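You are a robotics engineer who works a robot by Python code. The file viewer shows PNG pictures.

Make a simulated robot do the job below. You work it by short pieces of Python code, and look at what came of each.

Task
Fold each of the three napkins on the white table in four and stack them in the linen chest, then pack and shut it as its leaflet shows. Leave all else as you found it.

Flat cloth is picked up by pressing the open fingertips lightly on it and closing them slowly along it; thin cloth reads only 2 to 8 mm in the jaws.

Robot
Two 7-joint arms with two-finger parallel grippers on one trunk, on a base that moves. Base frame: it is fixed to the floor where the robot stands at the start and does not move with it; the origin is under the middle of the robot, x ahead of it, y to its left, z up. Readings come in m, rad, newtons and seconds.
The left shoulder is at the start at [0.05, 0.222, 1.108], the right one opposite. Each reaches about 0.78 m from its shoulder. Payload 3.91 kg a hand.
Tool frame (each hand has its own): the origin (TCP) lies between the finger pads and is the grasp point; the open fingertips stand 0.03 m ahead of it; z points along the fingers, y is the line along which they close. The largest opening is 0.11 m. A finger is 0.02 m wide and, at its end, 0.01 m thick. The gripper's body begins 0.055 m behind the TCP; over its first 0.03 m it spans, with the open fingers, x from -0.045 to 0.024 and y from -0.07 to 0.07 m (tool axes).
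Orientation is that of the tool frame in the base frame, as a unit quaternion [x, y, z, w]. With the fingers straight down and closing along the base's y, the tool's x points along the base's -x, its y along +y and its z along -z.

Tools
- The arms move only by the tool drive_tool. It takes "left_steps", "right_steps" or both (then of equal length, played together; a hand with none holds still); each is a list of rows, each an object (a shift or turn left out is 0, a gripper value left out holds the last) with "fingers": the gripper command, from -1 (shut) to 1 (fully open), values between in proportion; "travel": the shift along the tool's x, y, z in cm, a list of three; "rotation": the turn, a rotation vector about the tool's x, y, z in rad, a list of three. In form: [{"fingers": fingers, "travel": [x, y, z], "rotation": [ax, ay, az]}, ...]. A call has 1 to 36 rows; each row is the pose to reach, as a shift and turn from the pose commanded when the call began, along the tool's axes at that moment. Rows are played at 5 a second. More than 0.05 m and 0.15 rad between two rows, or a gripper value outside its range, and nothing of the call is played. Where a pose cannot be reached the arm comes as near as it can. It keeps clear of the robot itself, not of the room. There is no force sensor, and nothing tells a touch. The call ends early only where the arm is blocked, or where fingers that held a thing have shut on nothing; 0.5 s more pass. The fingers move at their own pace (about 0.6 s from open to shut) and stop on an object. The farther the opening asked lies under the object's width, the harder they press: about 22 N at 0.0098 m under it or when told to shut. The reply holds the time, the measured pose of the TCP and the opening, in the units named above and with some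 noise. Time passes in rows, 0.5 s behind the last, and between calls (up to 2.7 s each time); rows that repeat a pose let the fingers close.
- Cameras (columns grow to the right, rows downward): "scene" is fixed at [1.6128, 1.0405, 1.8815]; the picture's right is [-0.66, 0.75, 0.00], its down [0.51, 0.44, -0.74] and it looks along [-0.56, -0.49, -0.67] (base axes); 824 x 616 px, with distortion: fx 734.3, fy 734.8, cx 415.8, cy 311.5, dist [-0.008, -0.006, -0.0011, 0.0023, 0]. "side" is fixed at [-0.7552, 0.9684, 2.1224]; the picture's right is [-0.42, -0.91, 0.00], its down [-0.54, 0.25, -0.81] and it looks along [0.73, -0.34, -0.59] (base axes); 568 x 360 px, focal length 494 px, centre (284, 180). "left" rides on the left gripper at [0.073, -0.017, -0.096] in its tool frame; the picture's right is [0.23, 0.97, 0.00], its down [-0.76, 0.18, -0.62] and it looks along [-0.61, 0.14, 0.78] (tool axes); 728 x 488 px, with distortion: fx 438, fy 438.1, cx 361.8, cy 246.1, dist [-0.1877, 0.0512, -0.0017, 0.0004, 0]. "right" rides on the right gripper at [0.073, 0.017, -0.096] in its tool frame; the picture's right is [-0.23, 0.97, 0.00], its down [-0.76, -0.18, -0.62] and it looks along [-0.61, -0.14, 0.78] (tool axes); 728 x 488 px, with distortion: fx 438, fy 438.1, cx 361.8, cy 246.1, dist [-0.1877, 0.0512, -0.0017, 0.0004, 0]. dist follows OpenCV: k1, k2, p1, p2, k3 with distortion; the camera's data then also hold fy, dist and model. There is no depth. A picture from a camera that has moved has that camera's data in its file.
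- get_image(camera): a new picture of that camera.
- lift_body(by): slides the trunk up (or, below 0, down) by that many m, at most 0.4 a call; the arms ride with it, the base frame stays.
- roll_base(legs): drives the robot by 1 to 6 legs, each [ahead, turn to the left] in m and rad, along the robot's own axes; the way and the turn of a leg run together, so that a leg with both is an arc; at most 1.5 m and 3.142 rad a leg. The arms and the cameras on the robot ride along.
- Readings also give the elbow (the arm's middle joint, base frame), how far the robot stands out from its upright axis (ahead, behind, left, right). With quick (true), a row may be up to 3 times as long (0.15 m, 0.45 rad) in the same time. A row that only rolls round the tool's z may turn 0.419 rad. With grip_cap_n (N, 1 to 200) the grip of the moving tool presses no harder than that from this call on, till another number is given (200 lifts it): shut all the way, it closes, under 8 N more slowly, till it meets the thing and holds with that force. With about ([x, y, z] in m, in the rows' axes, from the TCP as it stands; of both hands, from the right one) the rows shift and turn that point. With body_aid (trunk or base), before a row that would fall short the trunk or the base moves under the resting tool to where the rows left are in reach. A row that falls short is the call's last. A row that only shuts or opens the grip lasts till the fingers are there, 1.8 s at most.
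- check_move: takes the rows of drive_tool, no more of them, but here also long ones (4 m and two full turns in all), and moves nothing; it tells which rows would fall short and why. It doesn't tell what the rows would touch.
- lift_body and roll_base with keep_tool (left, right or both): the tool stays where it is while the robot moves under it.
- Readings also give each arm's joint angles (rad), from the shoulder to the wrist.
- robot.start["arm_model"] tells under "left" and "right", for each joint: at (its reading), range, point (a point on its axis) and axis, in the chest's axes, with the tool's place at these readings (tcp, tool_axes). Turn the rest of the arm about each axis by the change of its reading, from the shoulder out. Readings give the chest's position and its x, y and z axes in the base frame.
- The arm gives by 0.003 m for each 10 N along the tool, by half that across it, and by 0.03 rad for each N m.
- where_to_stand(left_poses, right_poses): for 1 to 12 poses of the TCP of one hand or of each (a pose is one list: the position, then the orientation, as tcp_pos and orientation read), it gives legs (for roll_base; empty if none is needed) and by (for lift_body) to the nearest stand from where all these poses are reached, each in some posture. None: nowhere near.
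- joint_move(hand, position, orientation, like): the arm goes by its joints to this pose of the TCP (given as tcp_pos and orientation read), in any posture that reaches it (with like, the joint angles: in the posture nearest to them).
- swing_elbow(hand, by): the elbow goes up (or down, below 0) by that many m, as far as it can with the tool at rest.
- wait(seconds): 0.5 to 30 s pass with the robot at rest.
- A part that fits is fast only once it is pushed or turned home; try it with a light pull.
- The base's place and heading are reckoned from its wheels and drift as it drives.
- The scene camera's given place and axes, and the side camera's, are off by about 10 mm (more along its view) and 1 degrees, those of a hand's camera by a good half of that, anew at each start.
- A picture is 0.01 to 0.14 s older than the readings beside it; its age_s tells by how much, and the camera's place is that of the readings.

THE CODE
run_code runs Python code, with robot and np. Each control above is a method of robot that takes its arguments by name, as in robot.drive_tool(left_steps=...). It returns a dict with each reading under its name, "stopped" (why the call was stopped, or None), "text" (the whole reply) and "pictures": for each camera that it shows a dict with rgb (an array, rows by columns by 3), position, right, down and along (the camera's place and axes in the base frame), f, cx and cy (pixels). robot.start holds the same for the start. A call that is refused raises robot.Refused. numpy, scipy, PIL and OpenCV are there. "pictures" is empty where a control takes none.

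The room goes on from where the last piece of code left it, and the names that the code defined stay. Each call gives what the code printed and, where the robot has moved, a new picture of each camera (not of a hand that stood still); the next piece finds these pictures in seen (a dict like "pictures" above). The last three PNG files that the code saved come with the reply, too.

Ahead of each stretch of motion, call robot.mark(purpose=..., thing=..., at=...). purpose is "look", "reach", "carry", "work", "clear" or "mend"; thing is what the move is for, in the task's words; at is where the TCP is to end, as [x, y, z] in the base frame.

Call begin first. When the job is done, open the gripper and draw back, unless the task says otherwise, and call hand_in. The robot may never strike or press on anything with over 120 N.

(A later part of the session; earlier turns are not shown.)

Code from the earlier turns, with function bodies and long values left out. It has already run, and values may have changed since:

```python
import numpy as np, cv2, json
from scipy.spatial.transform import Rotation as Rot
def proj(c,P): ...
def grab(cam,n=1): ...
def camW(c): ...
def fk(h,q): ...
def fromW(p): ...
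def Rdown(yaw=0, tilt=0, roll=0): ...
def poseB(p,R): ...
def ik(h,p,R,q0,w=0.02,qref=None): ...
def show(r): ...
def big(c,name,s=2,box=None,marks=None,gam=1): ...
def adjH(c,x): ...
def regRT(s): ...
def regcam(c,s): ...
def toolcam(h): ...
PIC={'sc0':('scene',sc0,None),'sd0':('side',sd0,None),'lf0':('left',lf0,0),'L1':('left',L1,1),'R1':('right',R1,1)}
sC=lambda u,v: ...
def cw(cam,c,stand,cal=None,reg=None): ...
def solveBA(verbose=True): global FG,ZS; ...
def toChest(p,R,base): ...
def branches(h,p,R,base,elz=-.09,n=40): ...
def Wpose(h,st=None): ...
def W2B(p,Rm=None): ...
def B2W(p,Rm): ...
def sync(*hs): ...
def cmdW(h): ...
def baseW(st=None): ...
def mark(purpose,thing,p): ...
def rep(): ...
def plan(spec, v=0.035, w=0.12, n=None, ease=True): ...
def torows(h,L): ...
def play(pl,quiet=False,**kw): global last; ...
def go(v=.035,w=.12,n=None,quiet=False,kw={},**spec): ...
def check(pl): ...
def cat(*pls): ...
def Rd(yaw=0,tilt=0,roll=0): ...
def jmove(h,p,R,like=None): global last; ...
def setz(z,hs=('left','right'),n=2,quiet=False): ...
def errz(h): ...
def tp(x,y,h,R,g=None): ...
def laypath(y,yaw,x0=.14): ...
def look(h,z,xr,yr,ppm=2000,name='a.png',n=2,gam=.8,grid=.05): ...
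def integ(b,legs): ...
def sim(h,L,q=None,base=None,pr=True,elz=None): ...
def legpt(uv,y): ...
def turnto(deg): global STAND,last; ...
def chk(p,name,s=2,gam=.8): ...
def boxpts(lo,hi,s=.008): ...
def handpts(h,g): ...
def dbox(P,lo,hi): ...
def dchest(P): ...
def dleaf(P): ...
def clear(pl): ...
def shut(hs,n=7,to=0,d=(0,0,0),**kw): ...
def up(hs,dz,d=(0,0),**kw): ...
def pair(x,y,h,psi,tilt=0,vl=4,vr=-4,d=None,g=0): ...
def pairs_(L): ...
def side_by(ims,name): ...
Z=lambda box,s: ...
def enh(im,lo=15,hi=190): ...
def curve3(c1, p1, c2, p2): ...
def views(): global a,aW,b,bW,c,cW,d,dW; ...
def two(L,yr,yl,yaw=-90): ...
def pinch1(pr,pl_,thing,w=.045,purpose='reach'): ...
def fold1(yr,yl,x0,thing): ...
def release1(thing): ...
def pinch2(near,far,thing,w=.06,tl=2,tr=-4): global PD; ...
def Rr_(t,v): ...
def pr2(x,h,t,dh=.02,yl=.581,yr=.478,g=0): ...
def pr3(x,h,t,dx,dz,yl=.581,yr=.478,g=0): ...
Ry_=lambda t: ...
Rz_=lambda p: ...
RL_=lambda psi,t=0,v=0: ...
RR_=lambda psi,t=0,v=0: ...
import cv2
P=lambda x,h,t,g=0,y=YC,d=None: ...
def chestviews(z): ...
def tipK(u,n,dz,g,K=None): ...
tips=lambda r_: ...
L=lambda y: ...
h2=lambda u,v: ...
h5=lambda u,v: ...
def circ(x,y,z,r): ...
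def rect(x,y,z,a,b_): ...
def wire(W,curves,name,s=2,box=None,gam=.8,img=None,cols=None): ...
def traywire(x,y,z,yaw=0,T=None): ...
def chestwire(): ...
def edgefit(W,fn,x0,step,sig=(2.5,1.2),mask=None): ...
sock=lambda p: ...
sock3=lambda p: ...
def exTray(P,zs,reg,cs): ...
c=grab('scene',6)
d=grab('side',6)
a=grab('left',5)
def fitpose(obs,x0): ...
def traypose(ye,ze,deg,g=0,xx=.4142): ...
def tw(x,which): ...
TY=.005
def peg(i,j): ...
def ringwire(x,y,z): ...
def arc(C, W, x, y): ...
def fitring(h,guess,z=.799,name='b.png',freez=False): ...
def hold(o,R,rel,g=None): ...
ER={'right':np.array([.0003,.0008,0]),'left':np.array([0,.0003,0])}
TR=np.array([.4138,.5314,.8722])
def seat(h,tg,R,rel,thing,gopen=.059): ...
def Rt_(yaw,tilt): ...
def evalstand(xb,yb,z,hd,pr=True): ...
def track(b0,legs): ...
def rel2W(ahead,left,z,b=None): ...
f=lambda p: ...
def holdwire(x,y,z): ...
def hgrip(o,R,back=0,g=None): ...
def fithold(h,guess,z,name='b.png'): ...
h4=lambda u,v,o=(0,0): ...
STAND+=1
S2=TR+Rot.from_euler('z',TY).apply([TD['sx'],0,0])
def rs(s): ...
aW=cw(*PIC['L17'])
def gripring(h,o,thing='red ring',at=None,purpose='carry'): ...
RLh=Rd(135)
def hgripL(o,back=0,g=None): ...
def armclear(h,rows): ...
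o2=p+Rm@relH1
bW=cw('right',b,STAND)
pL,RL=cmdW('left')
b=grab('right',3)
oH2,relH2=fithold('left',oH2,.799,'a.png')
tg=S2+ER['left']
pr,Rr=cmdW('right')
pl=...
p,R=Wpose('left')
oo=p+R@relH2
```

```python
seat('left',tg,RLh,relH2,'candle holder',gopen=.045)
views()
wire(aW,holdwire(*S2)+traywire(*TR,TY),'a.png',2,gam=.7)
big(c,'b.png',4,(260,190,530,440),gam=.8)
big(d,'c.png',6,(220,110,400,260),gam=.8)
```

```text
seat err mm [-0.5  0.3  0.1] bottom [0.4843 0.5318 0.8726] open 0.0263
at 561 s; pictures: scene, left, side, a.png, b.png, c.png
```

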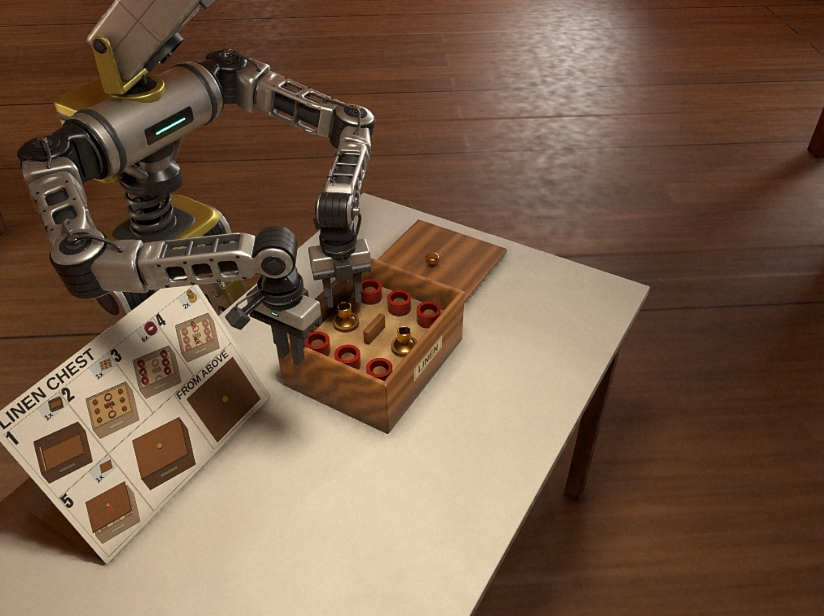

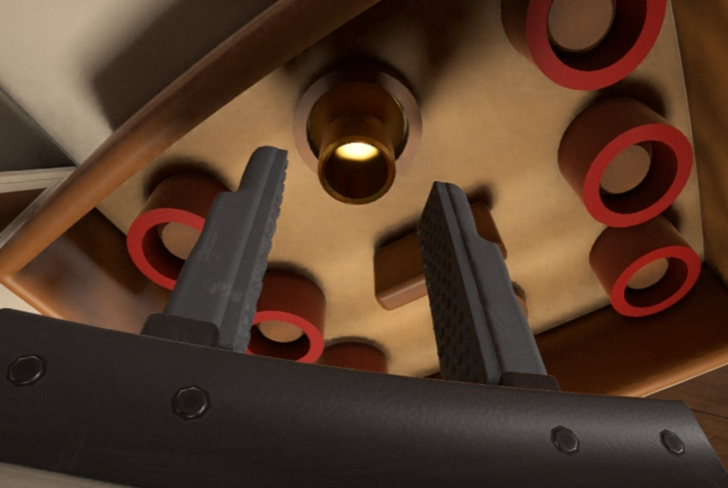

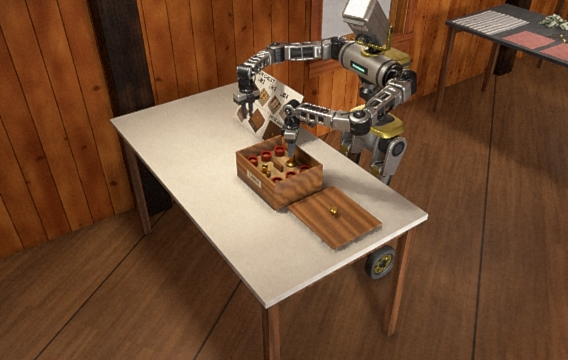

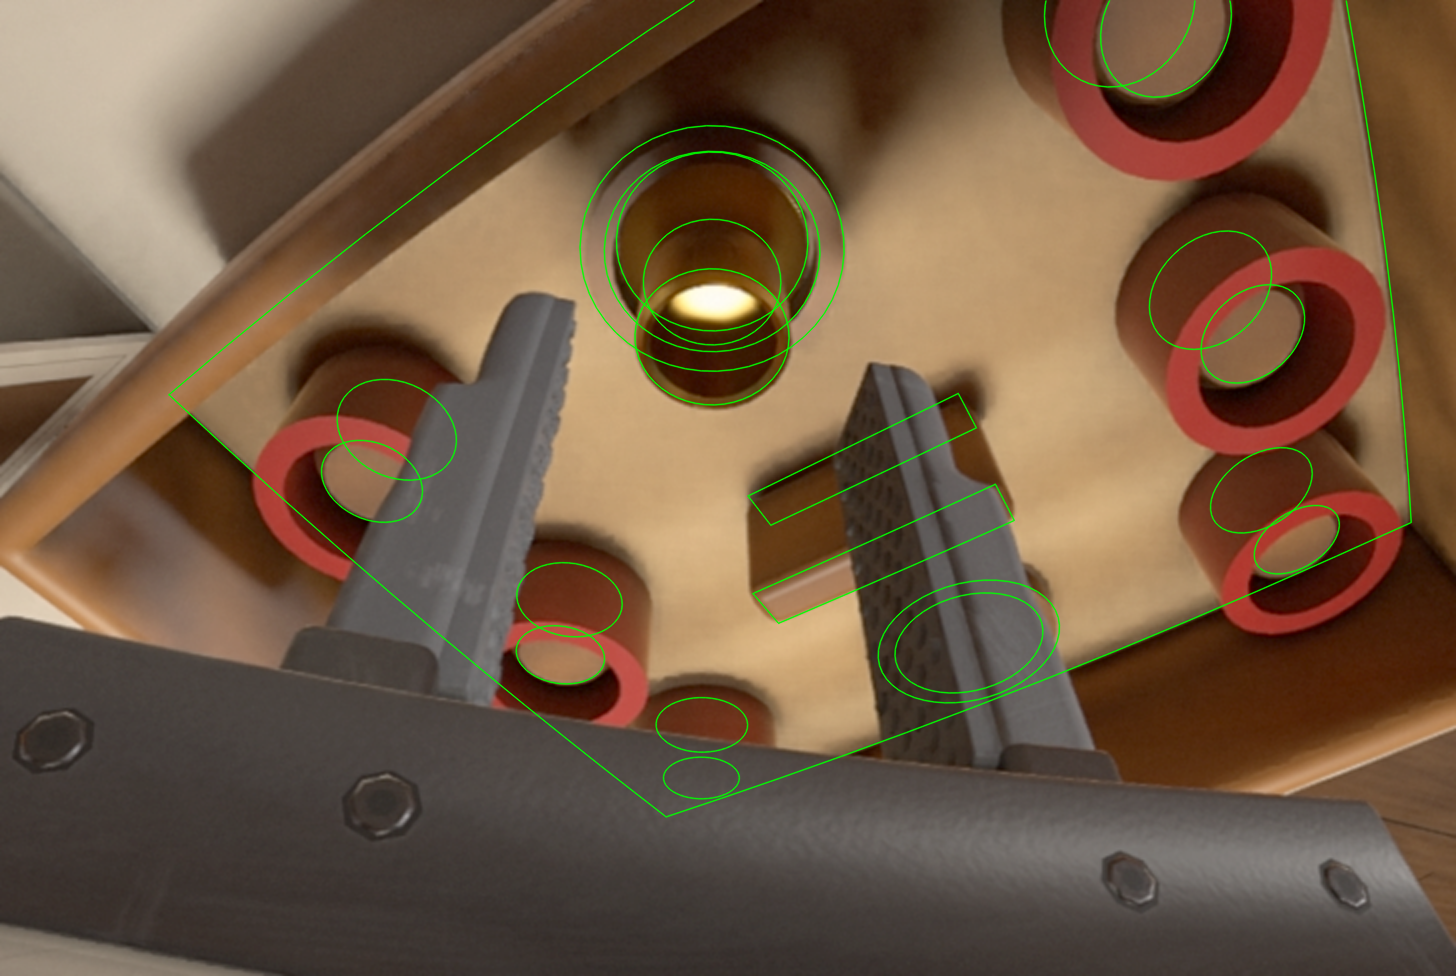

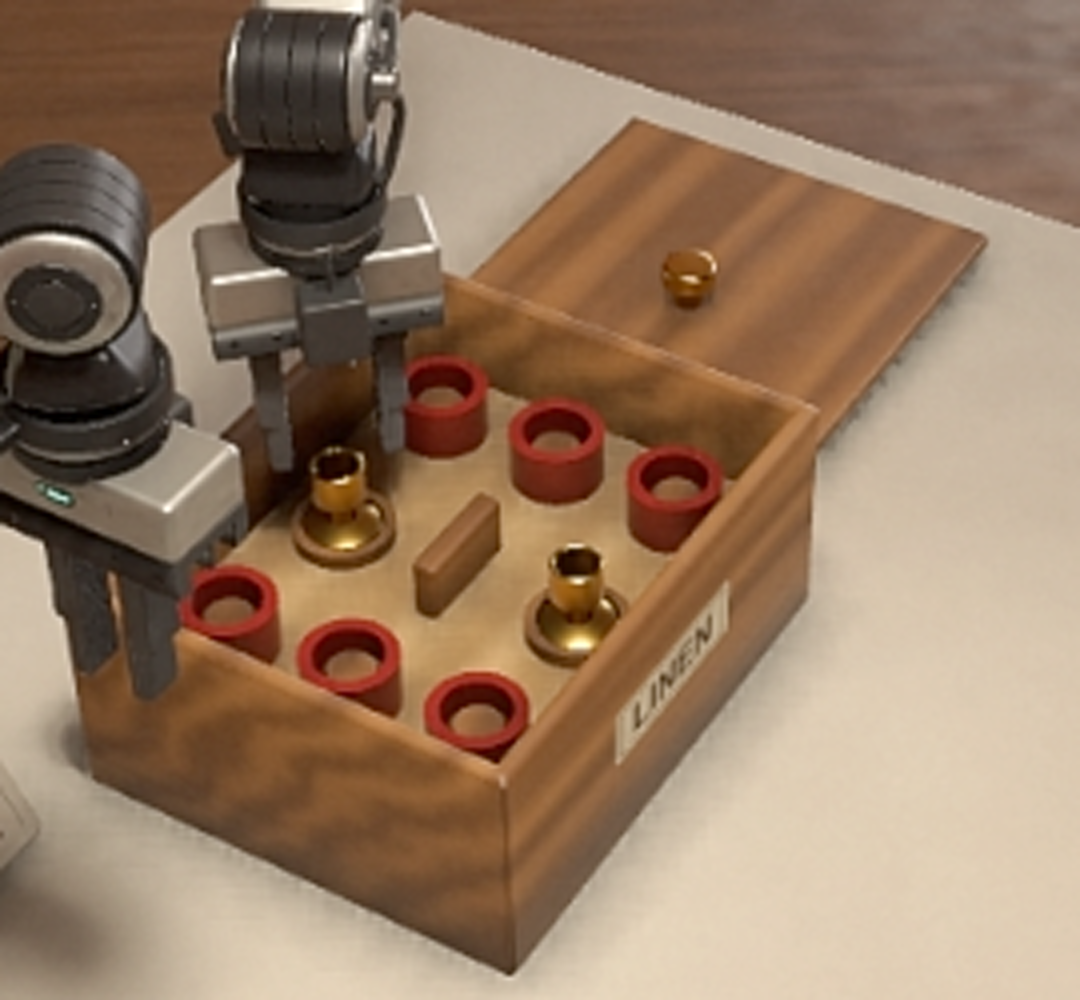

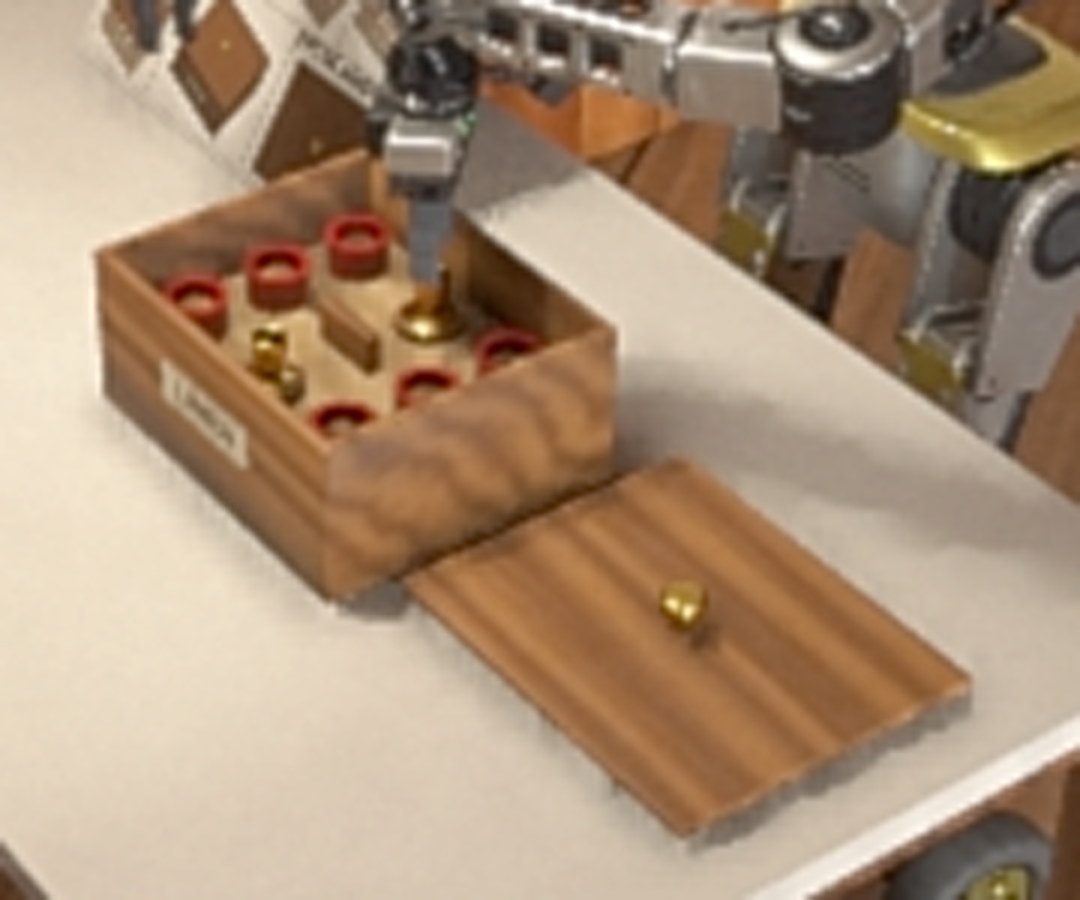

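```python
def PW(k):
    t=PIC[k];print(k,[type(x) if isinstance(x,dict) else x for x in t]);
    cam=[x for x in t if isinstance(x,str)][0];c_=[x for x in t if isinstance(x,dict)][0];st=[x for x in t if not isinstance(x,(str,dict))][0]
    return cw(cam,c_,st)
L17=PW('L17');R17=PW('R17');L18=PW('L18')
def lidwire(x,y,yaw,z=.815,a_=.125,b_=.149):
    R=Rot.from_euler('z',yaw).as_matrix()
    return [rect(0,0,0,a_,b_)@R.T+[x,y,z]]
wire(L17,lidwire(.463,.21,0),'a.png',2);wire(R17,lidwire(.463,.21,0),'b.png',2);wire(L18,lidwire(.463,.21,0),'c.png',2)
```

```text
L17 ['left', <class 'dict'>, 12]
R17 ['right', <class 'dict'>, 12]
L18 ['left', <class 'dict'>, 12]
at 561 s; pictures: a.png, b.png, c.png
```

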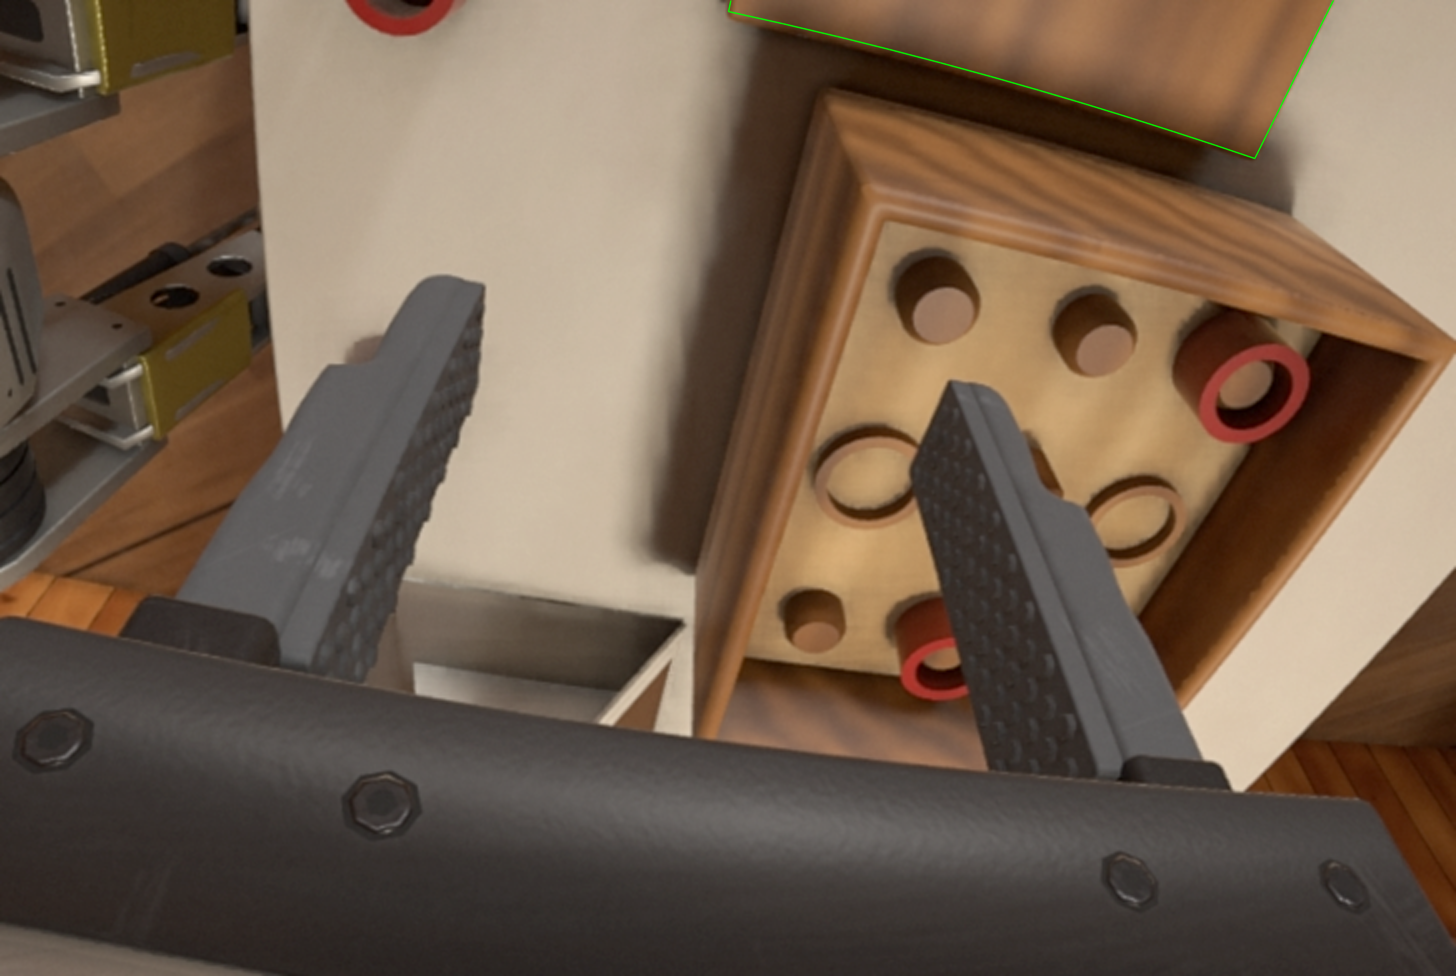

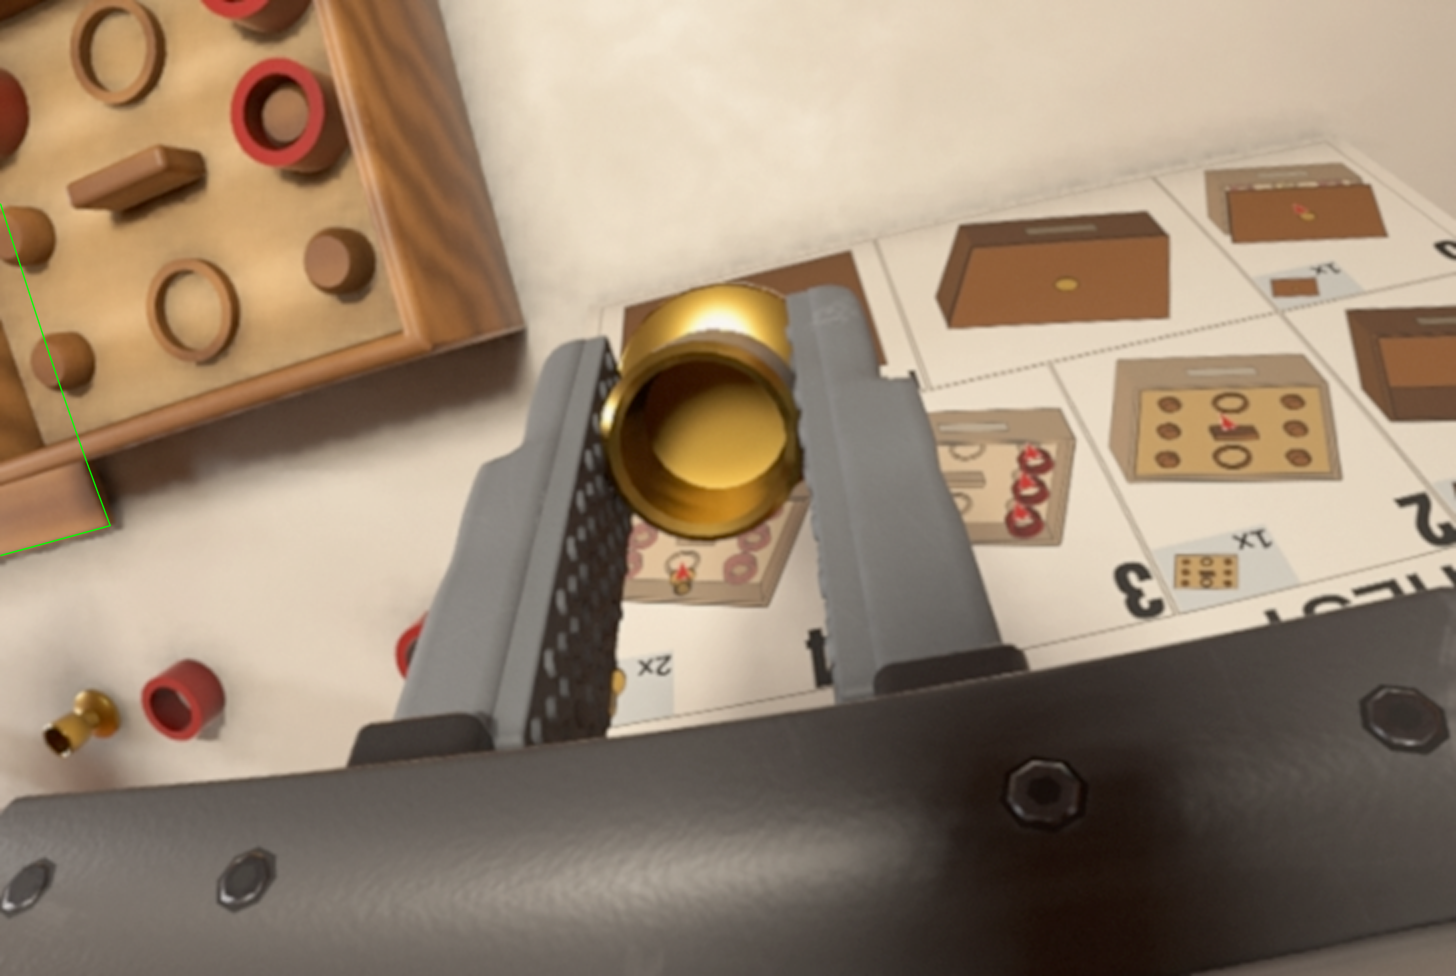

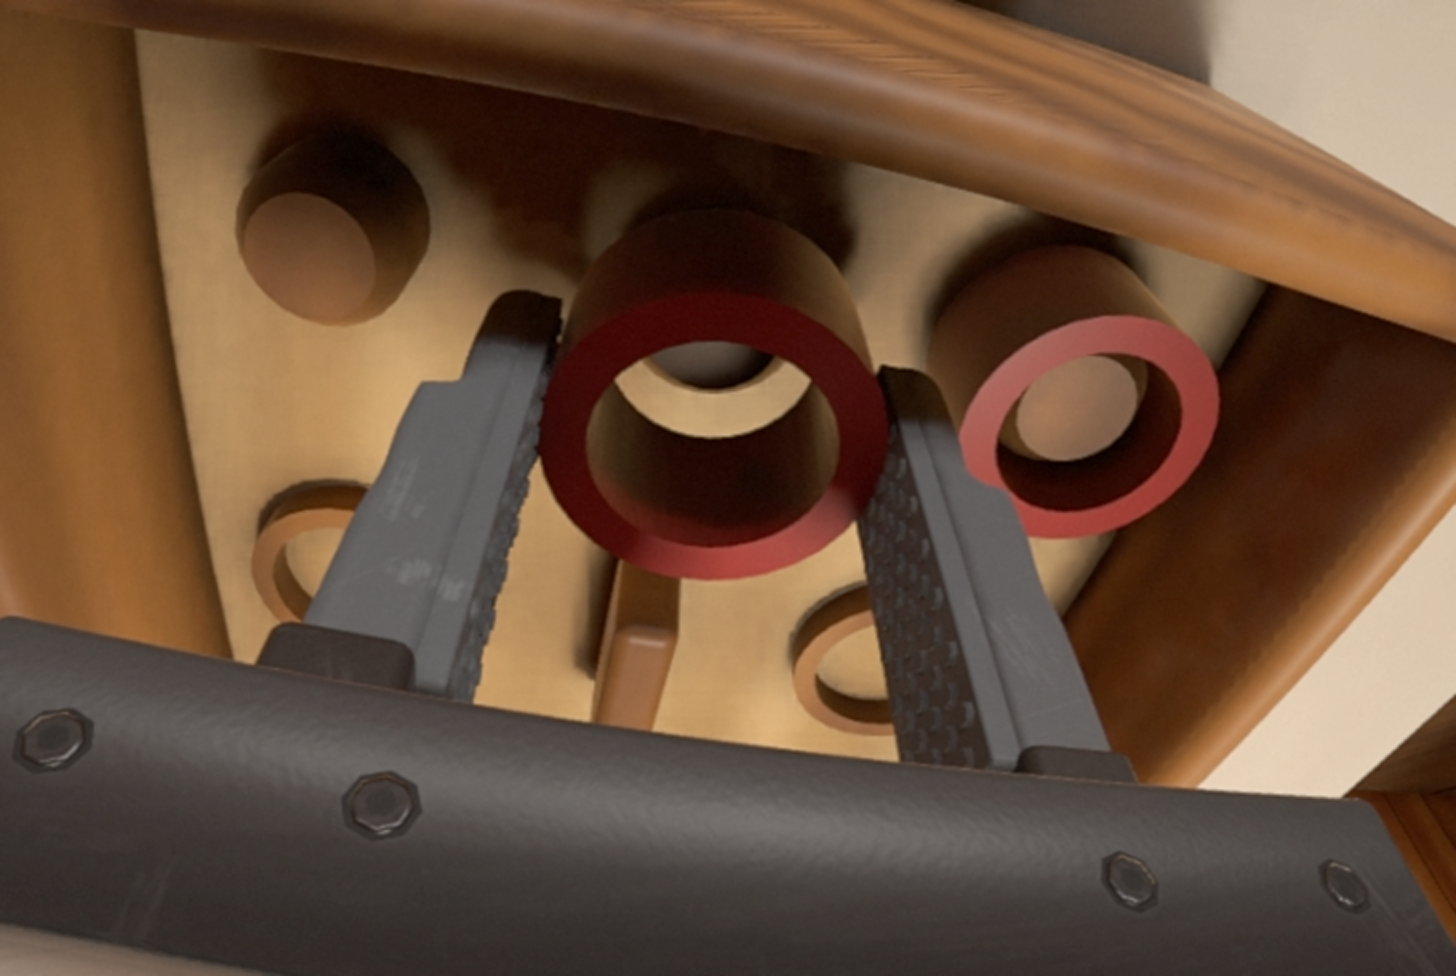

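```python
c=grab('scene',12);d=grab('side',12);cW=cw('scene',c,None);dW=cw('side',d,None)
kn=[circ(.463,.21,.815,.004),circ(.463,.21,.835,.014),circ(.463,.21,.85,.014)]
wire(cW,lidwire(.463,.21,0),'a.png',9,(365,205,520,320),gam=.8)
wire(dW,lidwire(.463,.21,0),'b.png',12,(280,175,395,260),gam=.8)
big(c,'c.png',24,(415,245,450,275),gam=.8)
for W in (cW,dW): print(proj(W,np.array([[.463,.21,z] for z in (.815,.825,.835,.845,.855)])).round(1))
```

```text
[[431.8 265.3]
 [431.9 262. ]
 [431.9 258.6]
 [432.  255.3]
 [432.1 251.8]]
[[333.5 214.7]
 [333.6 212.8]
 [333.8 210.9]
 [333.9 209. ]
 [334.1 207.1]]
at 561 s; pictures: a.png, b.png, c.png
```

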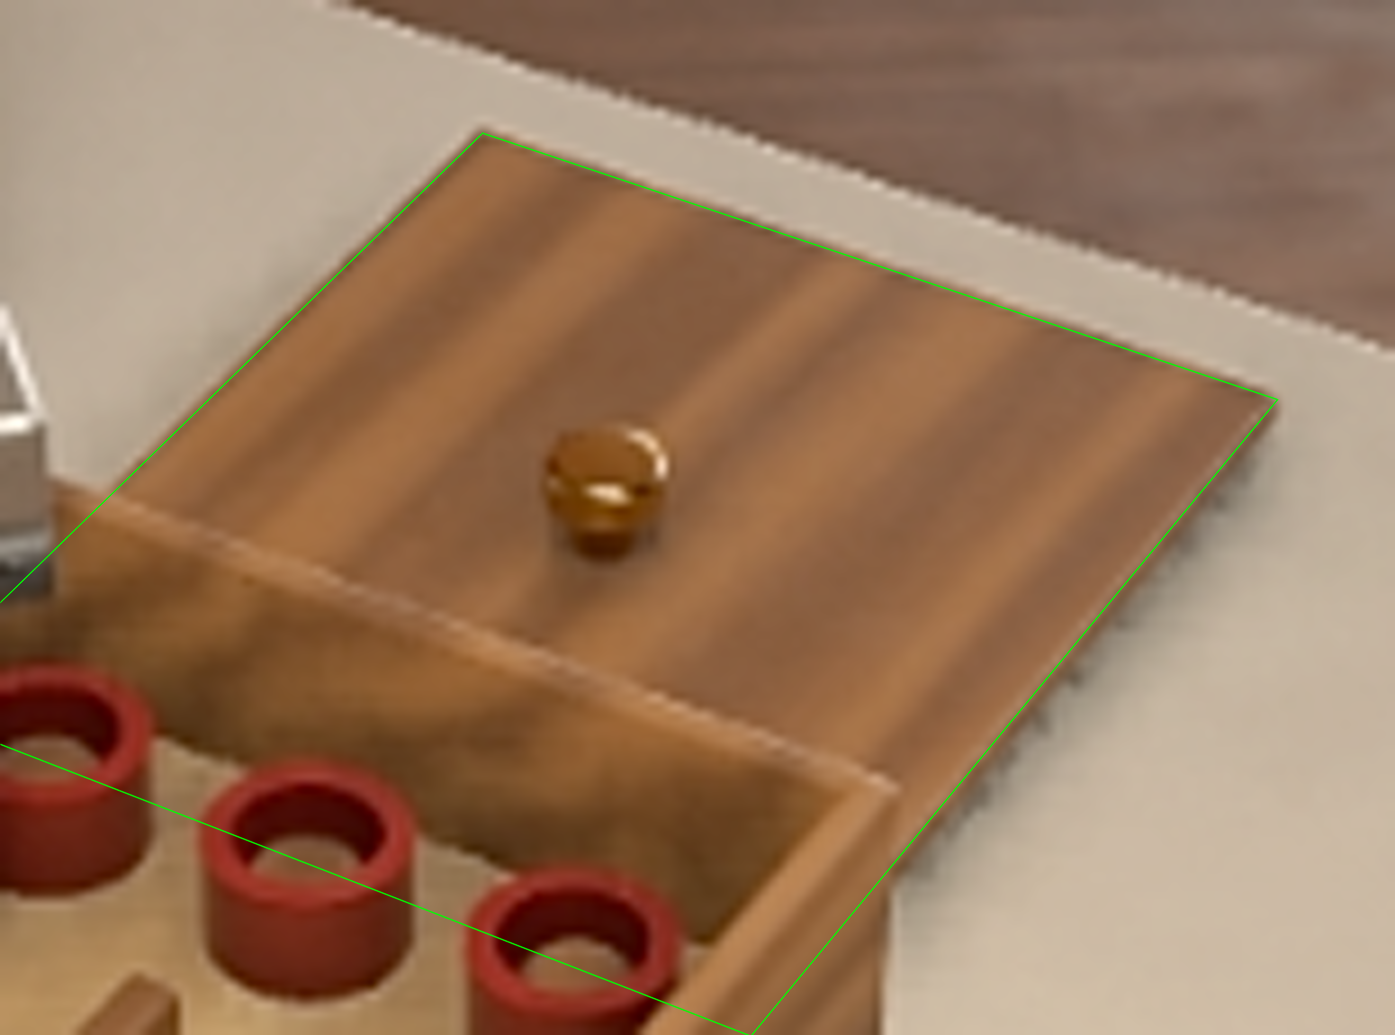

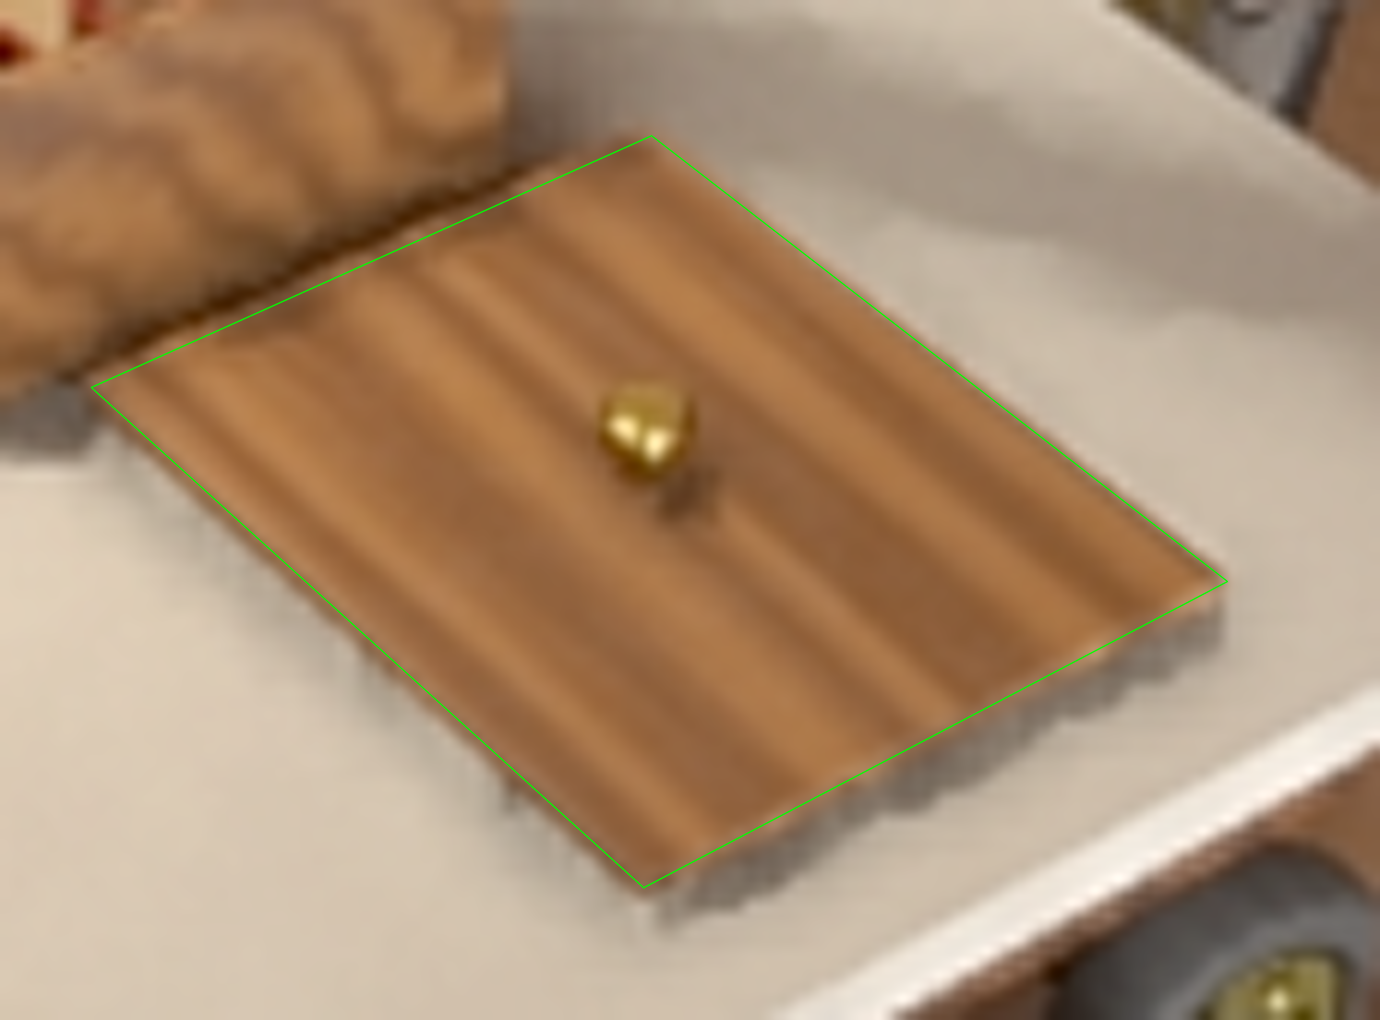

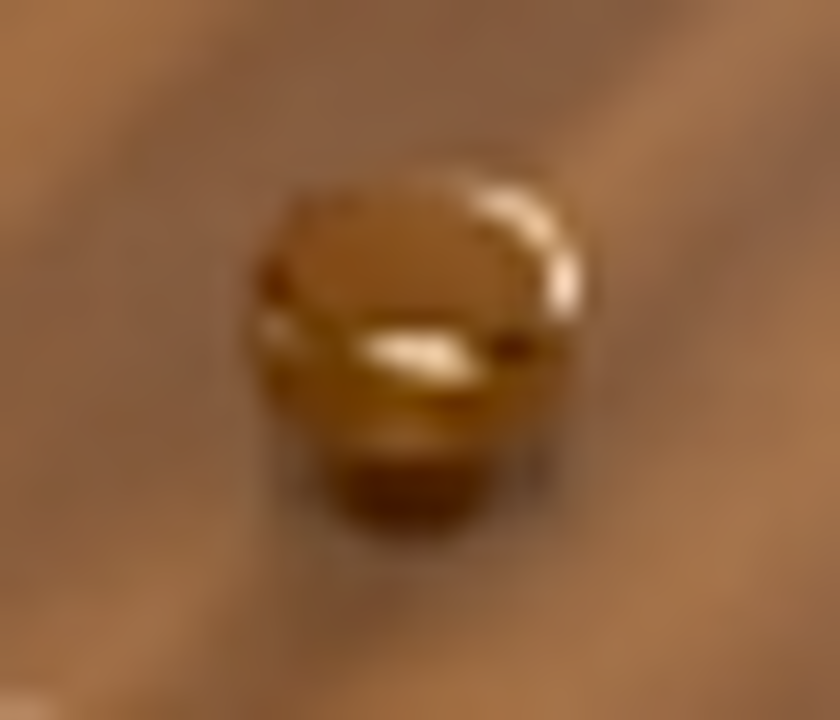

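```python
RK=Rd(90)
p0,R0=cmdW('left')
pl=plan({'left':[(p0+[0,0,.04],R0,.046),tp(.478,.45,.195,Rd(125),.05),tp(.468,.30,.185,Rd(100),.055),tp(.463,.215,.14,RK,.056),tp(.463,.21,.11,RK,.056)]},v=[.02,.03,.035,.03,.02])
check(pl);clear(pl)
print([np.round(r[0],3).tolist() for r in pl['left']])
```

```text
15 every row is in reach
{'hh': (0.1188, 1), 'ch': (0.0216, 0), 'leaf': (0.129, 0), 'zmin': (0.91, 14)}
[[0.485, 0.531, 0.973], [0.485, 0.531, 0.993], [0.484, 0.527, 1.007], [0.482, 0.5, 1.018], [0.479, 0.463, 1.024], [0.477, 0.43, 1.025], [0.474, 0.394, 1.023], [0.472, 0.358, 1.021], [0.469, 0.323, 1.018], [0.467, 0.292, 1.013], [0.465, 0.259, 1.003], [0.464, 0.23, 0.987], [0.463, 0.215, 0.969], [0.463, 0.211, 0.951], [0.463, 0.21, 0.94]]
at 561 s; pictures: scene, side
```

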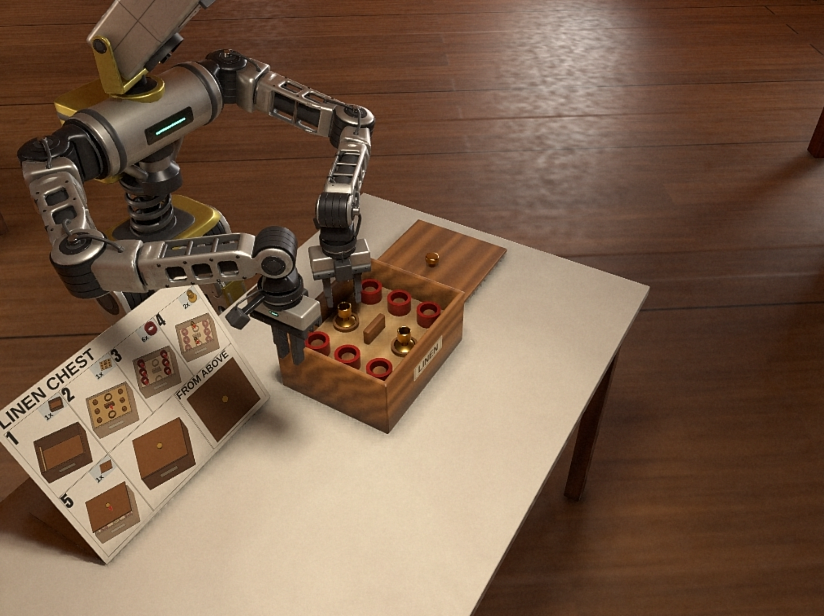

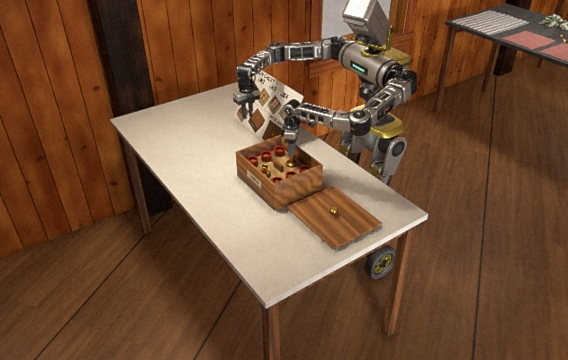

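```python
mark('reach','lid',[.463,.21,.85]);play(pl)
views();PIC['L19']=('left',a,STAND);PIC['R19']=('right',b,STAND);PIC['sc2']=('scene',c,None)
kn=lambda x,y:[circ(x,y,.815,.008),circ(x,y,.83,.015),circ(x,y,.842,.015)]
wire(aW,lidwire(.463,.21,0)+kn(.463,.21)+chestwire()[:2]+chestwire()[4:],'a.png',2,gam=.8)
big(a,'b.png',5,(260,60,460,220),gam=.8)
wire(bW,chestwire()[:2]+chestwire()[4:],'c.png',2,gam=.8)
```

```text
left p [0.4628 0.2098 0.9393] err mm [-0.2 -0.2 -0.7] rot [ 0.  0. -0.] open 0.0551 q [ 1.27  0.97 -1.45  1.42  1.42 -1.42 -1.09] el [0.72 0.1  1.18]
right p [0.414  0.7744 1.05  ] err mm [ 0.  -0.6  0. ] rot [ 0.003 -0.004  0.004] open 0.0204 q [ 1.51  0.55 -1.42  1.18 -1.66  1.67  2.15] el [0.66 0.92 1.22]
base [0.9653 0.5453 1.2278 3.1091] stopped None {"left joints allow a turn about the tool's z of": [1.92, -4.014]}
at 564 s; pictures: scene, left, side, a.png, b.png, c.png
```

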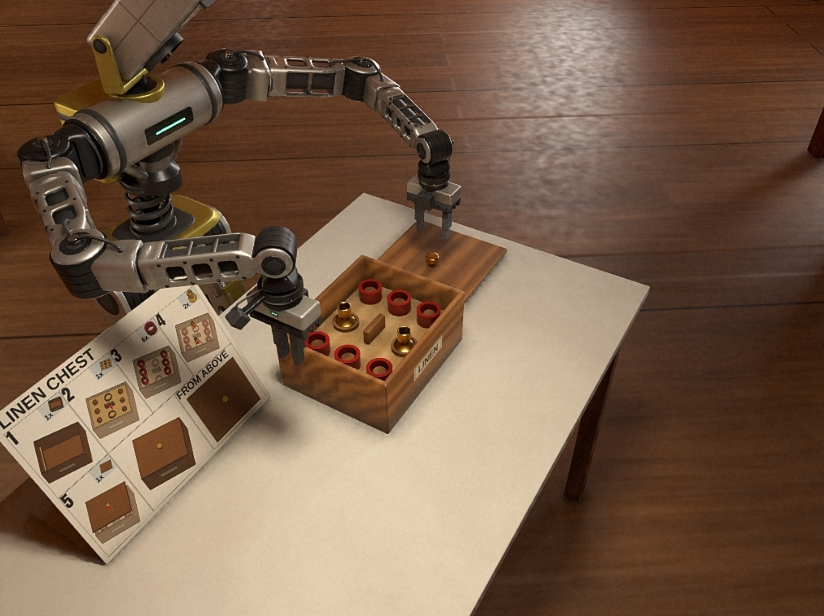

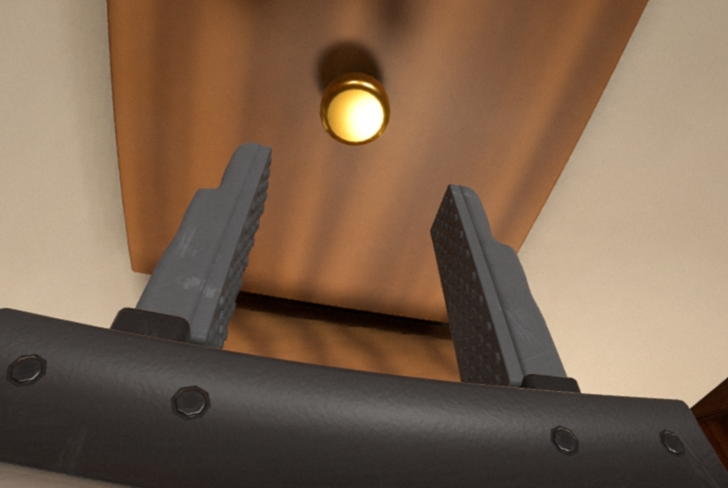

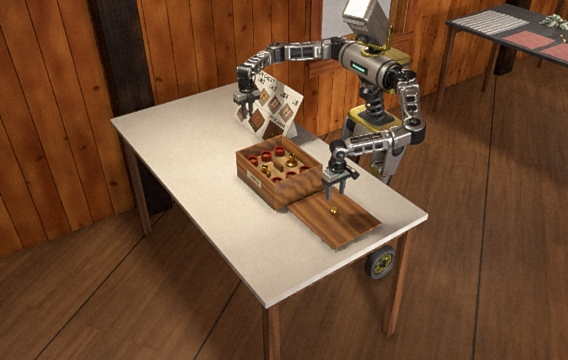

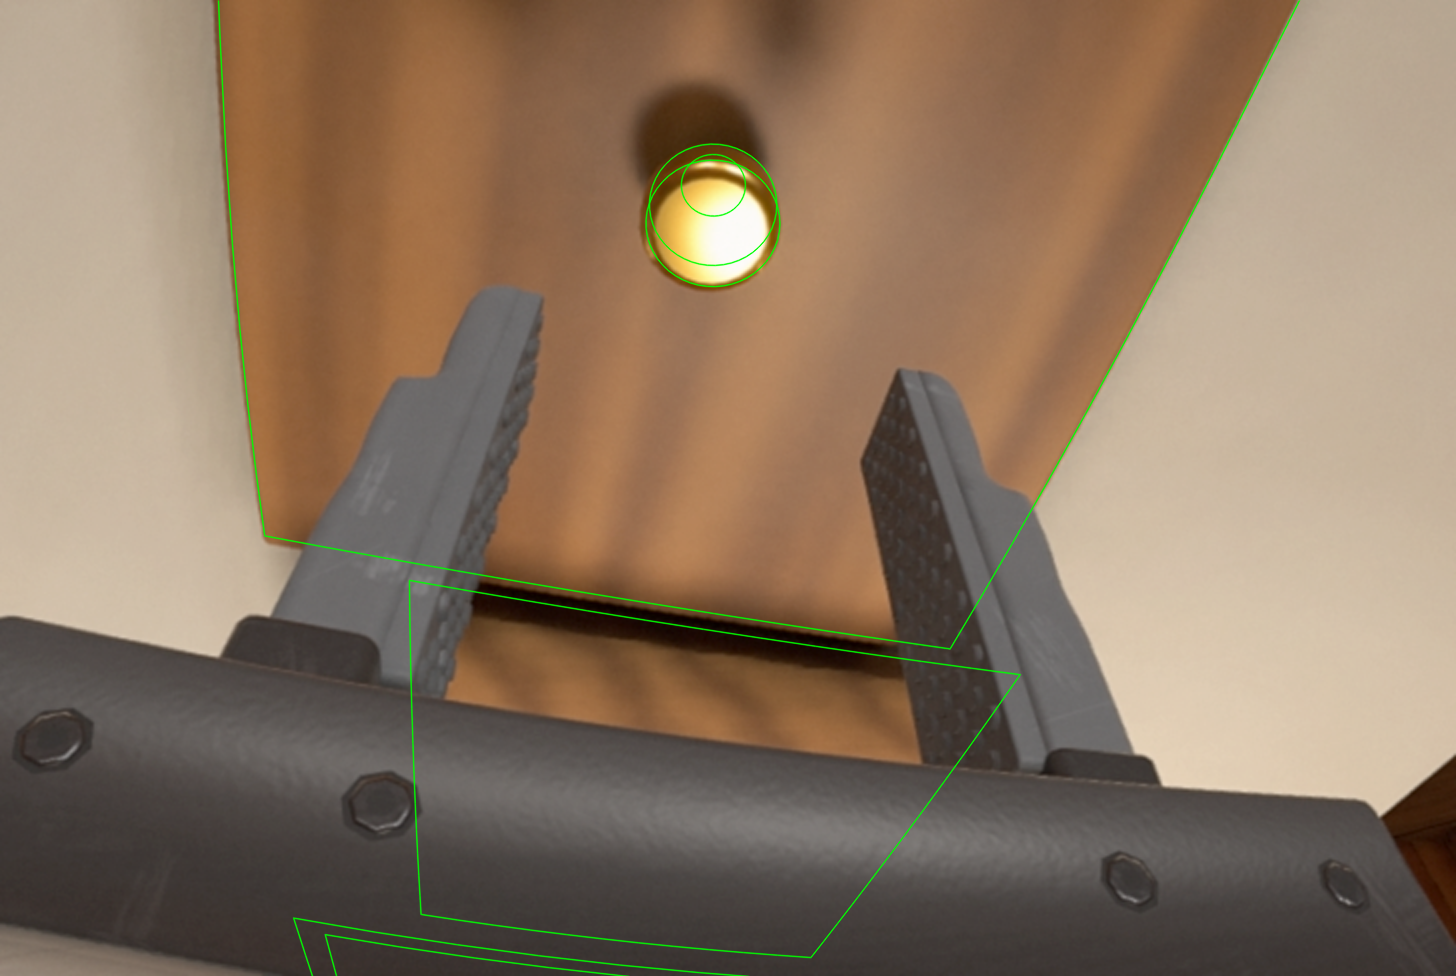

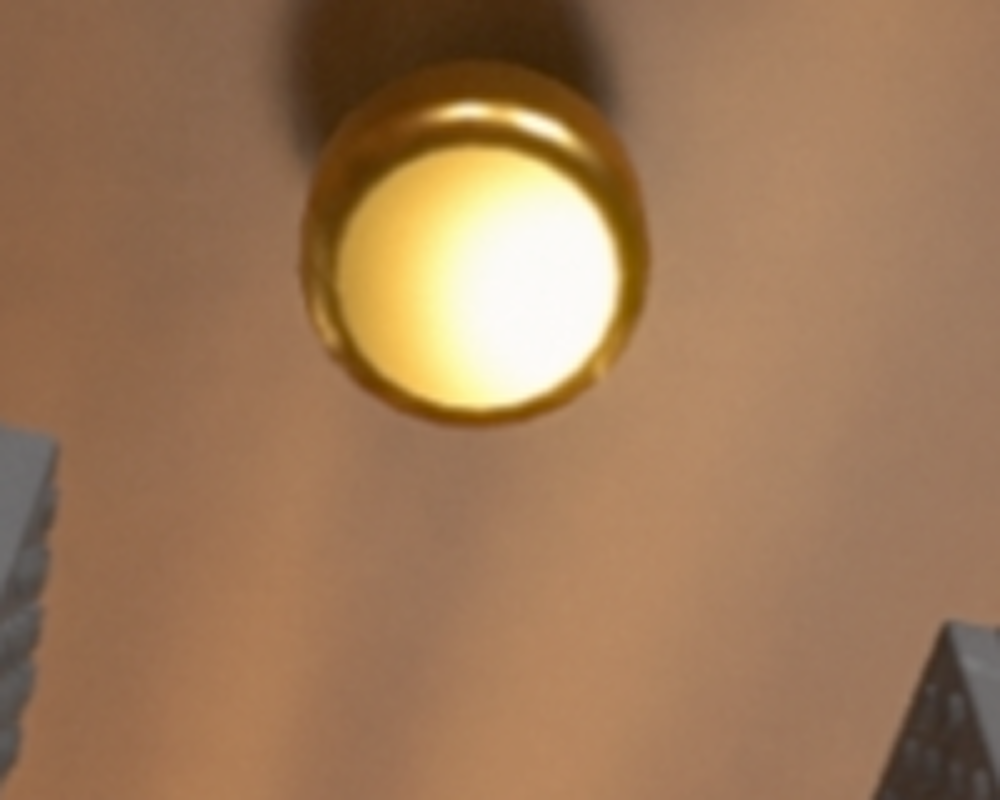

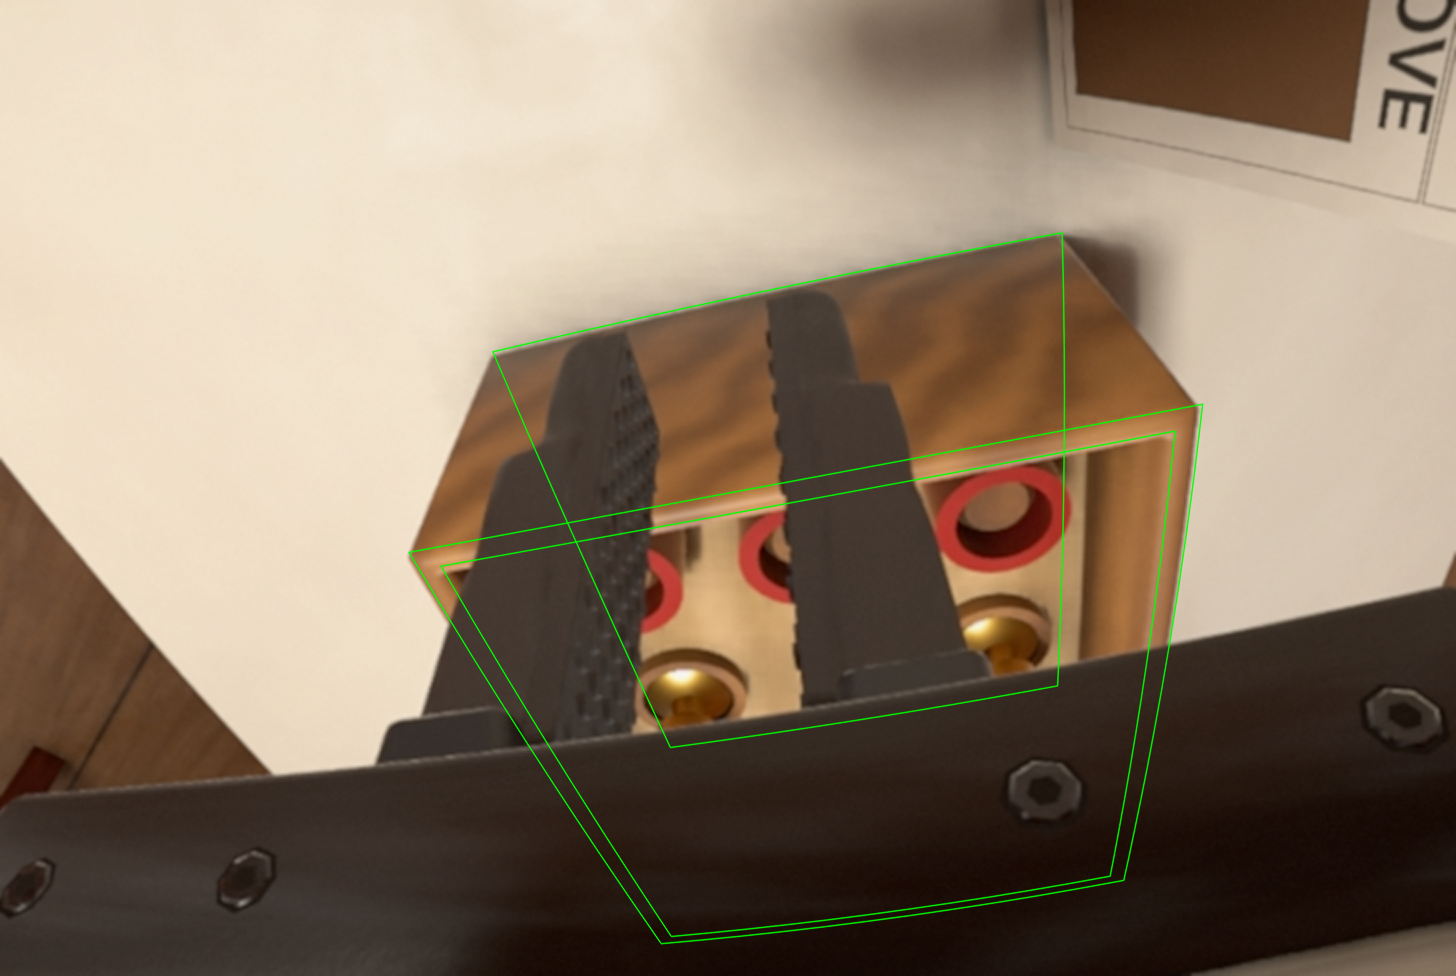

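```python
L19=aW
# knob top disc
for z in (.838,.841,.844,.847):
    o,s=edgefit(L19,lambda p:[circ(p[0],p[1],z,p[2])],[.4633,.2105,.0125],[.0004]*3,sig=(1.5,.9));print(z,o.round(4),round(s,2),proj(cW,np.array([[o[0],o[1],z]])).round(1),proj(dW,np.array([[o[0],o[1],z]])).round(1))
# lid edges
m=np.ones(a['rgb'].shape[:2],np.uint8)
for poly in ([[262,140],[280,150],[240,300],[225,350],[110,330],[195,185],[235,140]],[[445,178],[480,180],[525,250],[585,400],[455,390],[425,230]],[[0,300],[728,395],[728,488],[0,488]]):
    cv2.fillPoly(m,[np.array(poly)],0)
for z in (.811,.814,.817):
    o,s=edgefit(L19,lambda p:[np.vstack([np.linspace(C[i],C[i+1],5)[:-1] for i in range(len(C)-1) if np.linalg.norm(C[i]-C[i+1])>1e-6]) for C in lidwire(p[0],p[1],p[2],z,p[3],p[3]+.025)],[.4633,.2105,0,.125],[.0006,.0006,.004,.0006],sig=(2,1),mask=m);print(z,o.round(4),round(s,2))
    o,s=edgefit(L17,lambda p:[np.vstack([np.linspace(C[i],C[i+1],5)[:-1] for i in range(len(C)-1) if np.linalg.norm(C[i]-C[i+1])>1e-6]) for C in lidwire(p[0],p[1],p[2],z,p[3],p[3]+.025)],[.4633,.2105,0,.125],[.0006,.0006,.004,.0006],sig=(2,1));print('  L17',z,o.round(4),round(s,2))
```

```text
0.838 [0.4627 0.2133 0.0129] 1.83 [[431.4 258.4]] [[333.2 210. ]]
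0.841 [0.4629 0.2121 0.0127] 1.83 [[431.5 257.1]] [[333.5 209.5]]
0.844 [0.4632 0.211  0.0125] 1.83 [[431.7 255.8]] [[333.8 209.1]]
0.847 [0.4634 0.2098 0.0123] 1.83 [[431.9 254.5]] [[334.1 208.6]]
0.811 [0.4634 0.2132 0.0043 0.1281] 0.6
  L17 0.811 [0.4625 0.2098 0.0139 0.1262] 0.32
0.814 [0.4636 0.2119 0.0041 0.1263] 0.6
  L17 0.814 [0.4626 0.211  0.006  0.1252] 0.32
0.817 [0.4638 0.2105 0.0043 0.1246] 0.6
  L17 0.817 [0.4635 0.2121 0.0067 0.1238] 0.33
at 564 s; pictures: none, as the robot has not moved
```

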